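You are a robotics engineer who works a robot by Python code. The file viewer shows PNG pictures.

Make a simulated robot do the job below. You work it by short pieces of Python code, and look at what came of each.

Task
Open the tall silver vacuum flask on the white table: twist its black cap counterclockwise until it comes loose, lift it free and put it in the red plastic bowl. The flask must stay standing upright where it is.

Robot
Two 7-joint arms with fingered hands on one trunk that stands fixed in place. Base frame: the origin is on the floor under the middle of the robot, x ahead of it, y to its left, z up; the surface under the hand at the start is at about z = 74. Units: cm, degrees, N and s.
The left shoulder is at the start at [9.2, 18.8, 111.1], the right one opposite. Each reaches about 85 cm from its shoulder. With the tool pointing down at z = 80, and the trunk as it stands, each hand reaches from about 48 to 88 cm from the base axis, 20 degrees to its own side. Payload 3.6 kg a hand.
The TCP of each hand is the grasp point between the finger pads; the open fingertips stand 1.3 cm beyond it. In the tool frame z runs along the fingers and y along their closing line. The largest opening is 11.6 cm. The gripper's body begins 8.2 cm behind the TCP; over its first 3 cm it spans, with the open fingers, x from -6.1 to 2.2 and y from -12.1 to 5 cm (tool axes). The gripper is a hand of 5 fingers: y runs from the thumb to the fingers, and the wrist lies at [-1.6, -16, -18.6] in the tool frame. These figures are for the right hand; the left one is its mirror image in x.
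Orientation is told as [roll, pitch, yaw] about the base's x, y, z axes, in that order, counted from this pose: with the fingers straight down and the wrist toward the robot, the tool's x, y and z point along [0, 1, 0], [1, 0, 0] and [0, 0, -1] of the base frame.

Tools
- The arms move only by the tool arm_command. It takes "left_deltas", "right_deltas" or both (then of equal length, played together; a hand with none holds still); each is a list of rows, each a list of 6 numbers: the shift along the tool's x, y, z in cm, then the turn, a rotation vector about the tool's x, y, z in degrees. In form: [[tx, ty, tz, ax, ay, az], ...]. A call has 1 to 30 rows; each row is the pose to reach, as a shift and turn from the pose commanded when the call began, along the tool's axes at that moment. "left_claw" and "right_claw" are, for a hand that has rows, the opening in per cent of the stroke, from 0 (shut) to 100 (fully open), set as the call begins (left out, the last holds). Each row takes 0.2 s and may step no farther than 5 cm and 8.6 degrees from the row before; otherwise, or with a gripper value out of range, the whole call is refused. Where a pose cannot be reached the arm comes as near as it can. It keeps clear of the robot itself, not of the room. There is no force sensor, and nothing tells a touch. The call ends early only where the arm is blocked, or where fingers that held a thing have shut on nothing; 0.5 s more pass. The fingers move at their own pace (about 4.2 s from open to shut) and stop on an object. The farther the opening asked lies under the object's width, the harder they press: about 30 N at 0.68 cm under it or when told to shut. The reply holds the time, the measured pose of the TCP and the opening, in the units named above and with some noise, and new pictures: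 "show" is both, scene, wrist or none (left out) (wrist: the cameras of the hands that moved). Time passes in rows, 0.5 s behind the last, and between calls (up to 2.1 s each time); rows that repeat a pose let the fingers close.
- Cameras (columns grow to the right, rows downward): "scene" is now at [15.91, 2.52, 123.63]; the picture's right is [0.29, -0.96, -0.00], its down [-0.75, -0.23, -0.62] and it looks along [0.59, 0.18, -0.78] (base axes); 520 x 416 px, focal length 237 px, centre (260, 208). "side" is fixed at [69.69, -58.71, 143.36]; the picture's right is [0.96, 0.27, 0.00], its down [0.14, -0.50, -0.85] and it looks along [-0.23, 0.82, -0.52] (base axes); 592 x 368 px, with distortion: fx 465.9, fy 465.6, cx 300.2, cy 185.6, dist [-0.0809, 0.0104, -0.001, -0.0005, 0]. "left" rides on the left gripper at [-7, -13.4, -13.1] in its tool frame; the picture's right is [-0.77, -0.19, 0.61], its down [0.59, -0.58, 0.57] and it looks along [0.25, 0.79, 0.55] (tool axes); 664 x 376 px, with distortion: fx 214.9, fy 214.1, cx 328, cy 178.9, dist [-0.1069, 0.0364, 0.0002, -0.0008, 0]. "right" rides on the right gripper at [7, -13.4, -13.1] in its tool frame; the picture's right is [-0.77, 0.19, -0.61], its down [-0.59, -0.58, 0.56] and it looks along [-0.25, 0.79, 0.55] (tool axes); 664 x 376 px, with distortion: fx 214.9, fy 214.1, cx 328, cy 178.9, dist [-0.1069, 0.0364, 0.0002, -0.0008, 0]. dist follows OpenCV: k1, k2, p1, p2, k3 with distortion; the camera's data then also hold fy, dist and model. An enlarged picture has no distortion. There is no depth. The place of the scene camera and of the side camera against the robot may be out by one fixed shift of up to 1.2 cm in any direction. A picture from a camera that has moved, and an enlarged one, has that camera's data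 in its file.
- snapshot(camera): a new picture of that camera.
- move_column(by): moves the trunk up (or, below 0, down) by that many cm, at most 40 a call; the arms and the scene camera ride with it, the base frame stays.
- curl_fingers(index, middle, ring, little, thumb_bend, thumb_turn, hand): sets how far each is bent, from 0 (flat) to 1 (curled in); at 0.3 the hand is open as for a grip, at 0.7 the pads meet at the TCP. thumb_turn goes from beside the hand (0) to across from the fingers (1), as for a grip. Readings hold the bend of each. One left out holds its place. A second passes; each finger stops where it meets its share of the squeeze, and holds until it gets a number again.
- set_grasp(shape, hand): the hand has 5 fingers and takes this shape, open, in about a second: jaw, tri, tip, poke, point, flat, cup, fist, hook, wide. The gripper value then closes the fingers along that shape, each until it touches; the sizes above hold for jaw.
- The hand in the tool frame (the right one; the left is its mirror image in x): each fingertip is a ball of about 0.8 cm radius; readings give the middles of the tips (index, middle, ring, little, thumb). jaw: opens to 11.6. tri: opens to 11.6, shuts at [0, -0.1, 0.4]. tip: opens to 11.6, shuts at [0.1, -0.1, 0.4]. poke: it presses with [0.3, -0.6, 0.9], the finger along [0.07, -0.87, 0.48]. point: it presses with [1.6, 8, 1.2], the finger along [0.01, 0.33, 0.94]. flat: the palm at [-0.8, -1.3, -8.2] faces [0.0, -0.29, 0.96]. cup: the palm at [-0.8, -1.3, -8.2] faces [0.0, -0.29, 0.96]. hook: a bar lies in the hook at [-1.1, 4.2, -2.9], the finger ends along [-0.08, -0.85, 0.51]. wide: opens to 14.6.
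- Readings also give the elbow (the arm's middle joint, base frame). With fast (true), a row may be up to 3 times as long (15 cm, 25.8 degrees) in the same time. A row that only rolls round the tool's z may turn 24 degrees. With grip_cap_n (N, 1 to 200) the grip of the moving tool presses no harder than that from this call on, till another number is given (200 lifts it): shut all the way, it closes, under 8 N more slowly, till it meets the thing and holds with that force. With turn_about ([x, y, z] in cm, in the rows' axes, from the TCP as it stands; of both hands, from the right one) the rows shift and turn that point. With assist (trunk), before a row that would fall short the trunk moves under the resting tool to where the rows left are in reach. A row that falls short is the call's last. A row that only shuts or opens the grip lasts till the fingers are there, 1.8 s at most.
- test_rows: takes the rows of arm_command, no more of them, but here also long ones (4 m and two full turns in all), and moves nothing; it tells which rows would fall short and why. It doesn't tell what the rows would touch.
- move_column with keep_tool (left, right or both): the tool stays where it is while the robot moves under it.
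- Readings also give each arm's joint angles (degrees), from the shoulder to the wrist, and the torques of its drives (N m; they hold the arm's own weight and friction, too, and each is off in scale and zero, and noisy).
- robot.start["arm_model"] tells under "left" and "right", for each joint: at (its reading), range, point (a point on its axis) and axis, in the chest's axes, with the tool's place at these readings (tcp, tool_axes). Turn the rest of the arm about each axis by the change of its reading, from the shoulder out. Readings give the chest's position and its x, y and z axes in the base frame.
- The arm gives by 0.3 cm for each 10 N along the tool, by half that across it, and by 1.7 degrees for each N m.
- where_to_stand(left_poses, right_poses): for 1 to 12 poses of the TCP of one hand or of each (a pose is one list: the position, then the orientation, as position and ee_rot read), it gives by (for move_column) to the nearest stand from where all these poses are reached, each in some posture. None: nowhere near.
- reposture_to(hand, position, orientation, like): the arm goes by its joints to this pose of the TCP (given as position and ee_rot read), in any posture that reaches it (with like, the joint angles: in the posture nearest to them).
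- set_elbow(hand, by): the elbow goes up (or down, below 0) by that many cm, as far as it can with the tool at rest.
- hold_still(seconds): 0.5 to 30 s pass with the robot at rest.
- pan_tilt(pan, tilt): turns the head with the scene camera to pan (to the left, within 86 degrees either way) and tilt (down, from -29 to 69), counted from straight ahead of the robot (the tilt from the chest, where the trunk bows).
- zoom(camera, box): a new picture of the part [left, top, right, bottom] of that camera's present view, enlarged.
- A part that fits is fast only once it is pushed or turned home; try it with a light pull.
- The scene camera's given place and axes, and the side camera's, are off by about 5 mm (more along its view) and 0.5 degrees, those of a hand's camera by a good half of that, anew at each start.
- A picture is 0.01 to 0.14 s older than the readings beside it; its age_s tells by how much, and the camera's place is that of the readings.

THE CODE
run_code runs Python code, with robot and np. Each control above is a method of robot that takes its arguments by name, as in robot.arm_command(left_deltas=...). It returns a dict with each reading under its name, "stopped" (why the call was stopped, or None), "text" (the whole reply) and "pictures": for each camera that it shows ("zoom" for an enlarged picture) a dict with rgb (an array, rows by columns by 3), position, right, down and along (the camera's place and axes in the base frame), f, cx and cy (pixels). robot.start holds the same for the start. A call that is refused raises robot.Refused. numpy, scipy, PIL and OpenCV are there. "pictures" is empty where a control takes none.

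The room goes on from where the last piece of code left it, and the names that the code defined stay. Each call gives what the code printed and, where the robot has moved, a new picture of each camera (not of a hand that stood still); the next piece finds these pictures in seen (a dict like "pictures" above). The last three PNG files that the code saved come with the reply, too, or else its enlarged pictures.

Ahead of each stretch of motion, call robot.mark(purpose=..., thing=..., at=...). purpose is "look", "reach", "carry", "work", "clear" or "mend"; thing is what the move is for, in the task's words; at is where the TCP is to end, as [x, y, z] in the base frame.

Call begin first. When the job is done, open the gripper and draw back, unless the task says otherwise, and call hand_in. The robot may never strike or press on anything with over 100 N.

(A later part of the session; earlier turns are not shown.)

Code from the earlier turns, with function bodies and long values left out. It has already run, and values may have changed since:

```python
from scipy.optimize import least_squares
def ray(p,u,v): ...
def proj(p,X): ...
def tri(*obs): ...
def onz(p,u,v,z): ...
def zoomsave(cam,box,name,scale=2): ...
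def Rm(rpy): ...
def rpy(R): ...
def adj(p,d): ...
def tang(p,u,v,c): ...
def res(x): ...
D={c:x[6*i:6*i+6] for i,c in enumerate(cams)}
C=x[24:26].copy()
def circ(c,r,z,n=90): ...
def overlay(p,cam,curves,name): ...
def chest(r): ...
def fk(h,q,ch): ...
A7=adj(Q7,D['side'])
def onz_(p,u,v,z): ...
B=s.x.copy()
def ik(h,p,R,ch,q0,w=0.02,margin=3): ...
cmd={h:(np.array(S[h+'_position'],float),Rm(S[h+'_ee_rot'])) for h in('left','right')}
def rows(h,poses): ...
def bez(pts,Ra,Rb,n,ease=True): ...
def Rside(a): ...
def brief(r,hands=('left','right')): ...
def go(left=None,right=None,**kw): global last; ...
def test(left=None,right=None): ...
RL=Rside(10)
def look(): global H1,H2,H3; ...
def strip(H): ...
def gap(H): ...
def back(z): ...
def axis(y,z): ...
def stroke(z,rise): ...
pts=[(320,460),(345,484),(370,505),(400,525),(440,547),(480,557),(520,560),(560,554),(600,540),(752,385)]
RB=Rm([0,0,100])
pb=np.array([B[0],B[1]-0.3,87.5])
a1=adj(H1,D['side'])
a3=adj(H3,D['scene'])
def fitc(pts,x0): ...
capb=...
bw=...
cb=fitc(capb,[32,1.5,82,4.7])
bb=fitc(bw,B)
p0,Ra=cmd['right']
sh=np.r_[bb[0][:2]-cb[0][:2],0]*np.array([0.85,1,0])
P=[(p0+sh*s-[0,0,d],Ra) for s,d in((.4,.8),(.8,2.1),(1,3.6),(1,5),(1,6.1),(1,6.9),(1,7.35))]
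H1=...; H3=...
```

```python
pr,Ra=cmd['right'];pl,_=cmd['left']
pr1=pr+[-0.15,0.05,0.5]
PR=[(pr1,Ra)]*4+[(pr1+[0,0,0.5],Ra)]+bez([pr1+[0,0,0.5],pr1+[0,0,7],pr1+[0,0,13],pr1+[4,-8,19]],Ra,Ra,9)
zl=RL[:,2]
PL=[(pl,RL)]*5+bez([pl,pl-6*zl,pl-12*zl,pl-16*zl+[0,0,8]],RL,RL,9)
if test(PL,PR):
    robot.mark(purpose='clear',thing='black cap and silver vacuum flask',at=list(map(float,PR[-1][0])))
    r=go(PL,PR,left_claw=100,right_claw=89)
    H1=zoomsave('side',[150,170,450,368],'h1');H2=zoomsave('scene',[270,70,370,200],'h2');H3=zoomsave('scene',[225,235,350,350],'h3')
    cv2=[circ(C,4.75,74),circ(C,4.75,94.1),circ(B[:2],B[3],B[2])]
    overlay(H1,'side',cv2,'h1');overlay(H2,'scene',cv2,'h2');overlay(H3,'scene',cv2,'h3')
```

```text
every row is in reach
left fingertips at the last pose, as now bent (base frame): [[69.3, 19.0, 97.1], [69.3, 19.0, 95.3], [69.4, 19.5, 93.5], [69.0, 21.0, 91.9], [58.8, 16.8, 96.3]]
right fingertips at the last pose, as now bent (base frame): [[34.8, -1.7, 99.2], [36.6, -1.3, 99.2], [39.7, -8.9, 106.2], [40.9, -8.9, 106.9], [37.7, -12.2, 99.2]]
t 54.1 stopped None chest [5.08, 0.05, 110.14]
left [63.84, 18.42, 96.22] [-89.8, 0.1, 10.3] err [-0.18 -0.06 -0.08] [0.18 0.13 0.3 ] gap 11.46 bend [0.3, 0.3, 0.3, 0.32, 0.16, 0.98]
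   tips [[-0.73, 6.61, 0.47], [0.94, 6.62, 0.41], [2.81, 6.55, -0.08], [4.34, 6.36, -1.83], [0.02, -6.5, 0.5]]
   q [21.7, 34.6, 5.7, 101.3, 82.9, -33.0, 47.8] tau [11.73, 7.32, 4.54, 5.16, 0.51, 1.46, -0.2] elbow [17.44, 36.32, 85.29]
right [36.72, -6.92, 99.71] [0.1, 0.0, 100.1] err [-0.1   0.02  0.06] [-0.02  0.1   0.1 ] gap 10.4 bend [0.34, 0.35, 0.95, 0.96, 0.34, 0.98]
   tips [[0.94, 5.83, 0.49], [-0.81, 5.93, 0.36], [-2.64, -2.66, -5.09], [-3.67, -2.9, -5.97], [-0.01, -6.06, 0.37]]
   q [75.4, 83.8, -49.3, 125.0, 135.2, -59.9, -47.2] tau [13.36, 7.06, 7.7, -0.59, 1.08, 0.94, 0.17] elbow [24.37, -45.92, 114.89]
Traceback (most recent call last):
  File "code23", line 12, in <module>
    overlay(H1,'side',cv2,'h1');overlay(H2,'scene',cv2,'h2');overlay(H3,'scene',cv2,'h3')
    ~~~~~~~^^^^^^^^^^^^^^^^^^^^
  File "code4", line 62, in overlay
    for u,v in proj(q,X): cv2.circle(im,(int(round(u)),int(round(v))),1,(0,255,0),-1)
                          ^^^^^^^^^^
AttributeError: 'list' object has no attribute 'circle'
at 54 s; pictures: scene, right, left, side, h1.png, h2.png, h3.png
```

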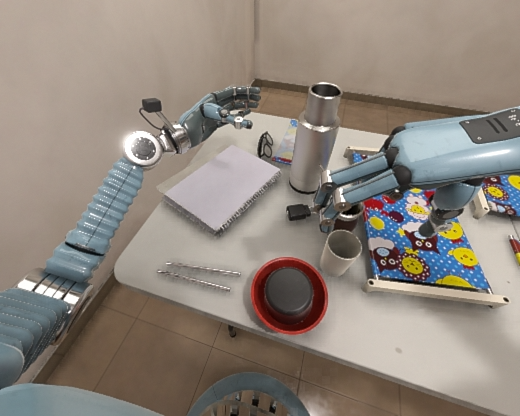

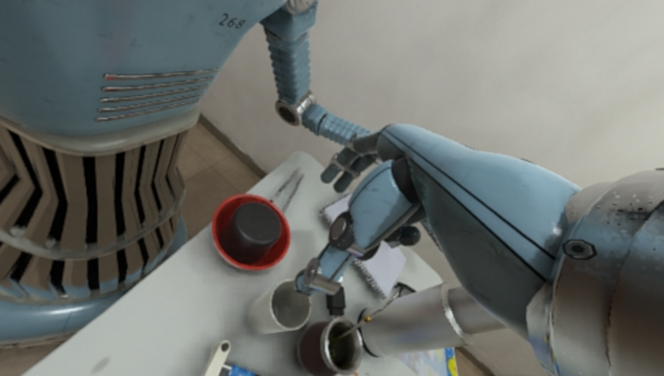

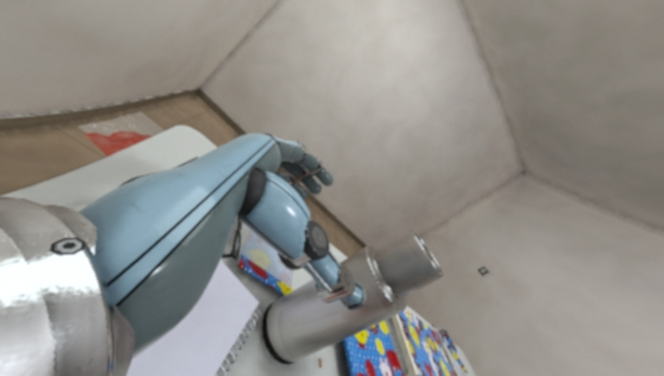

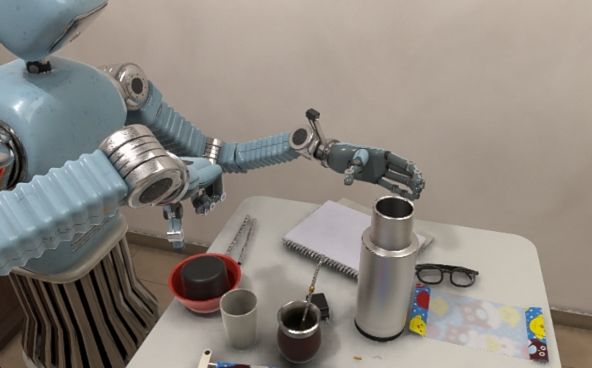

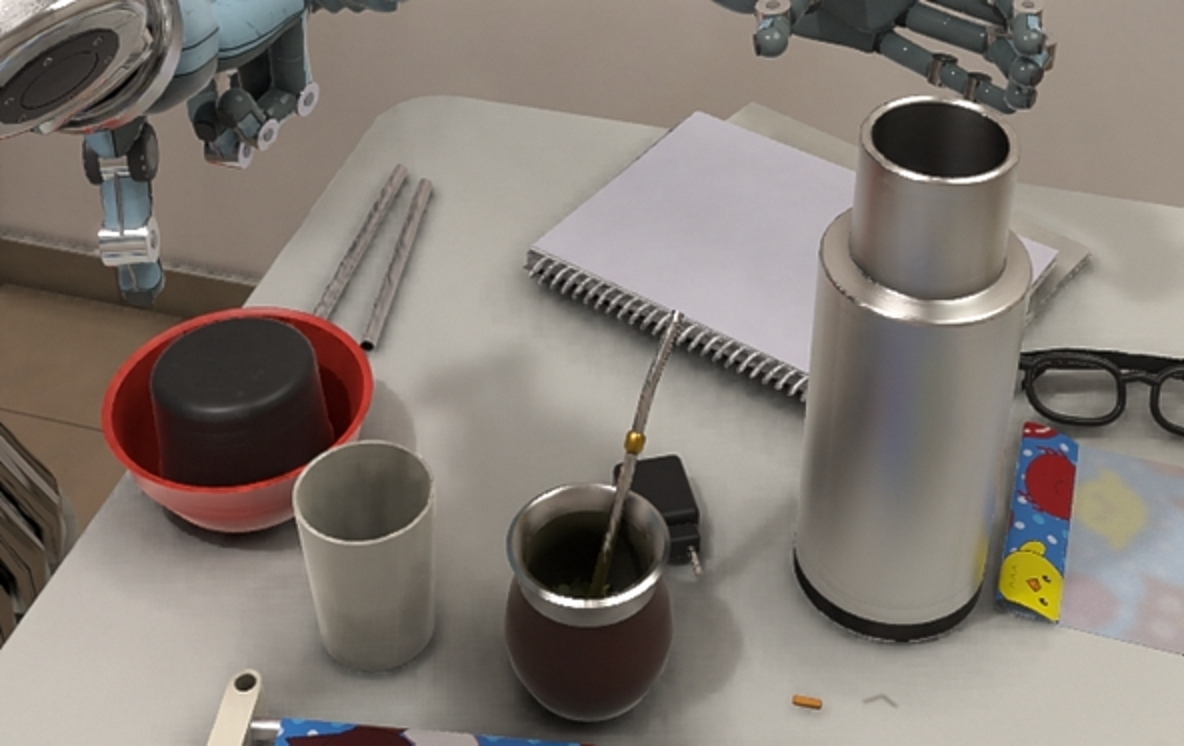

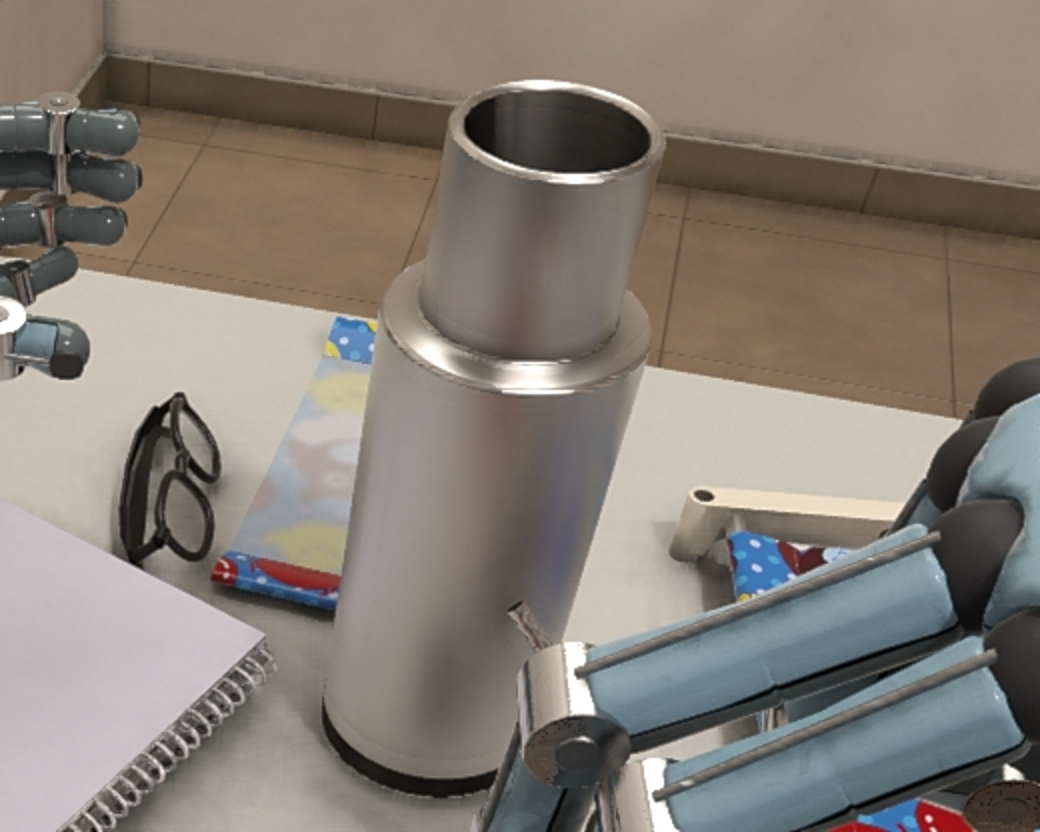

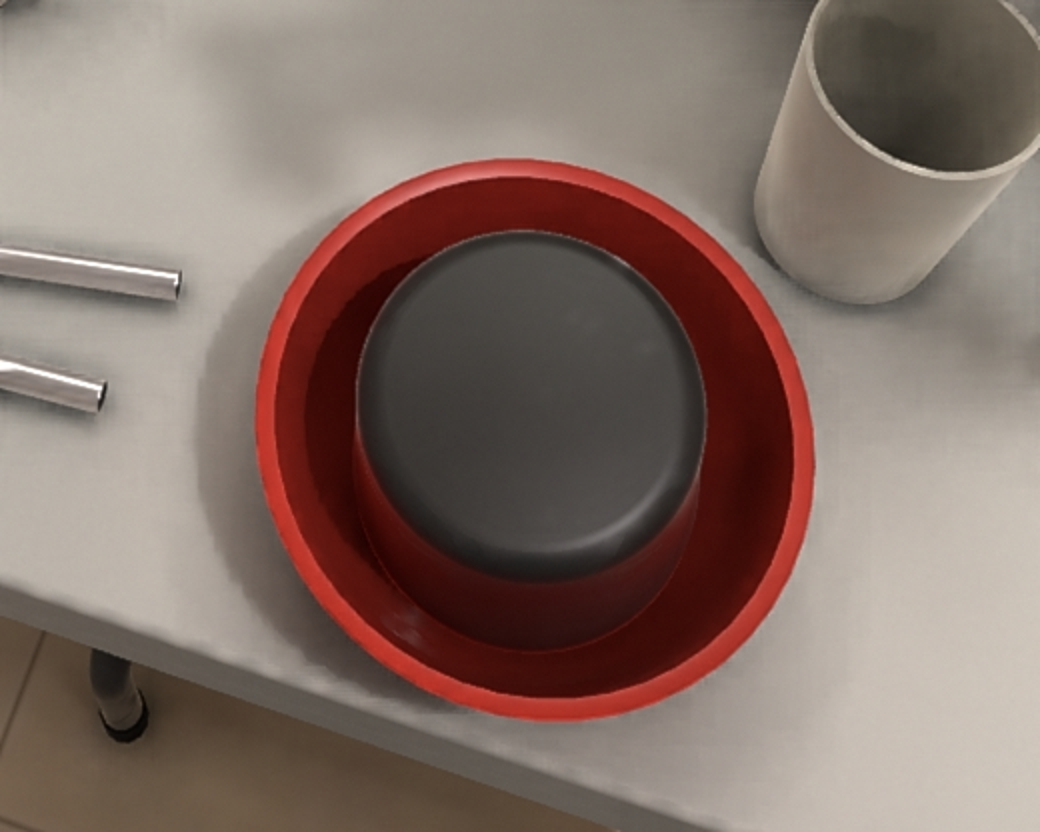

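Request:
hand_in()

```text
Handed in.
```

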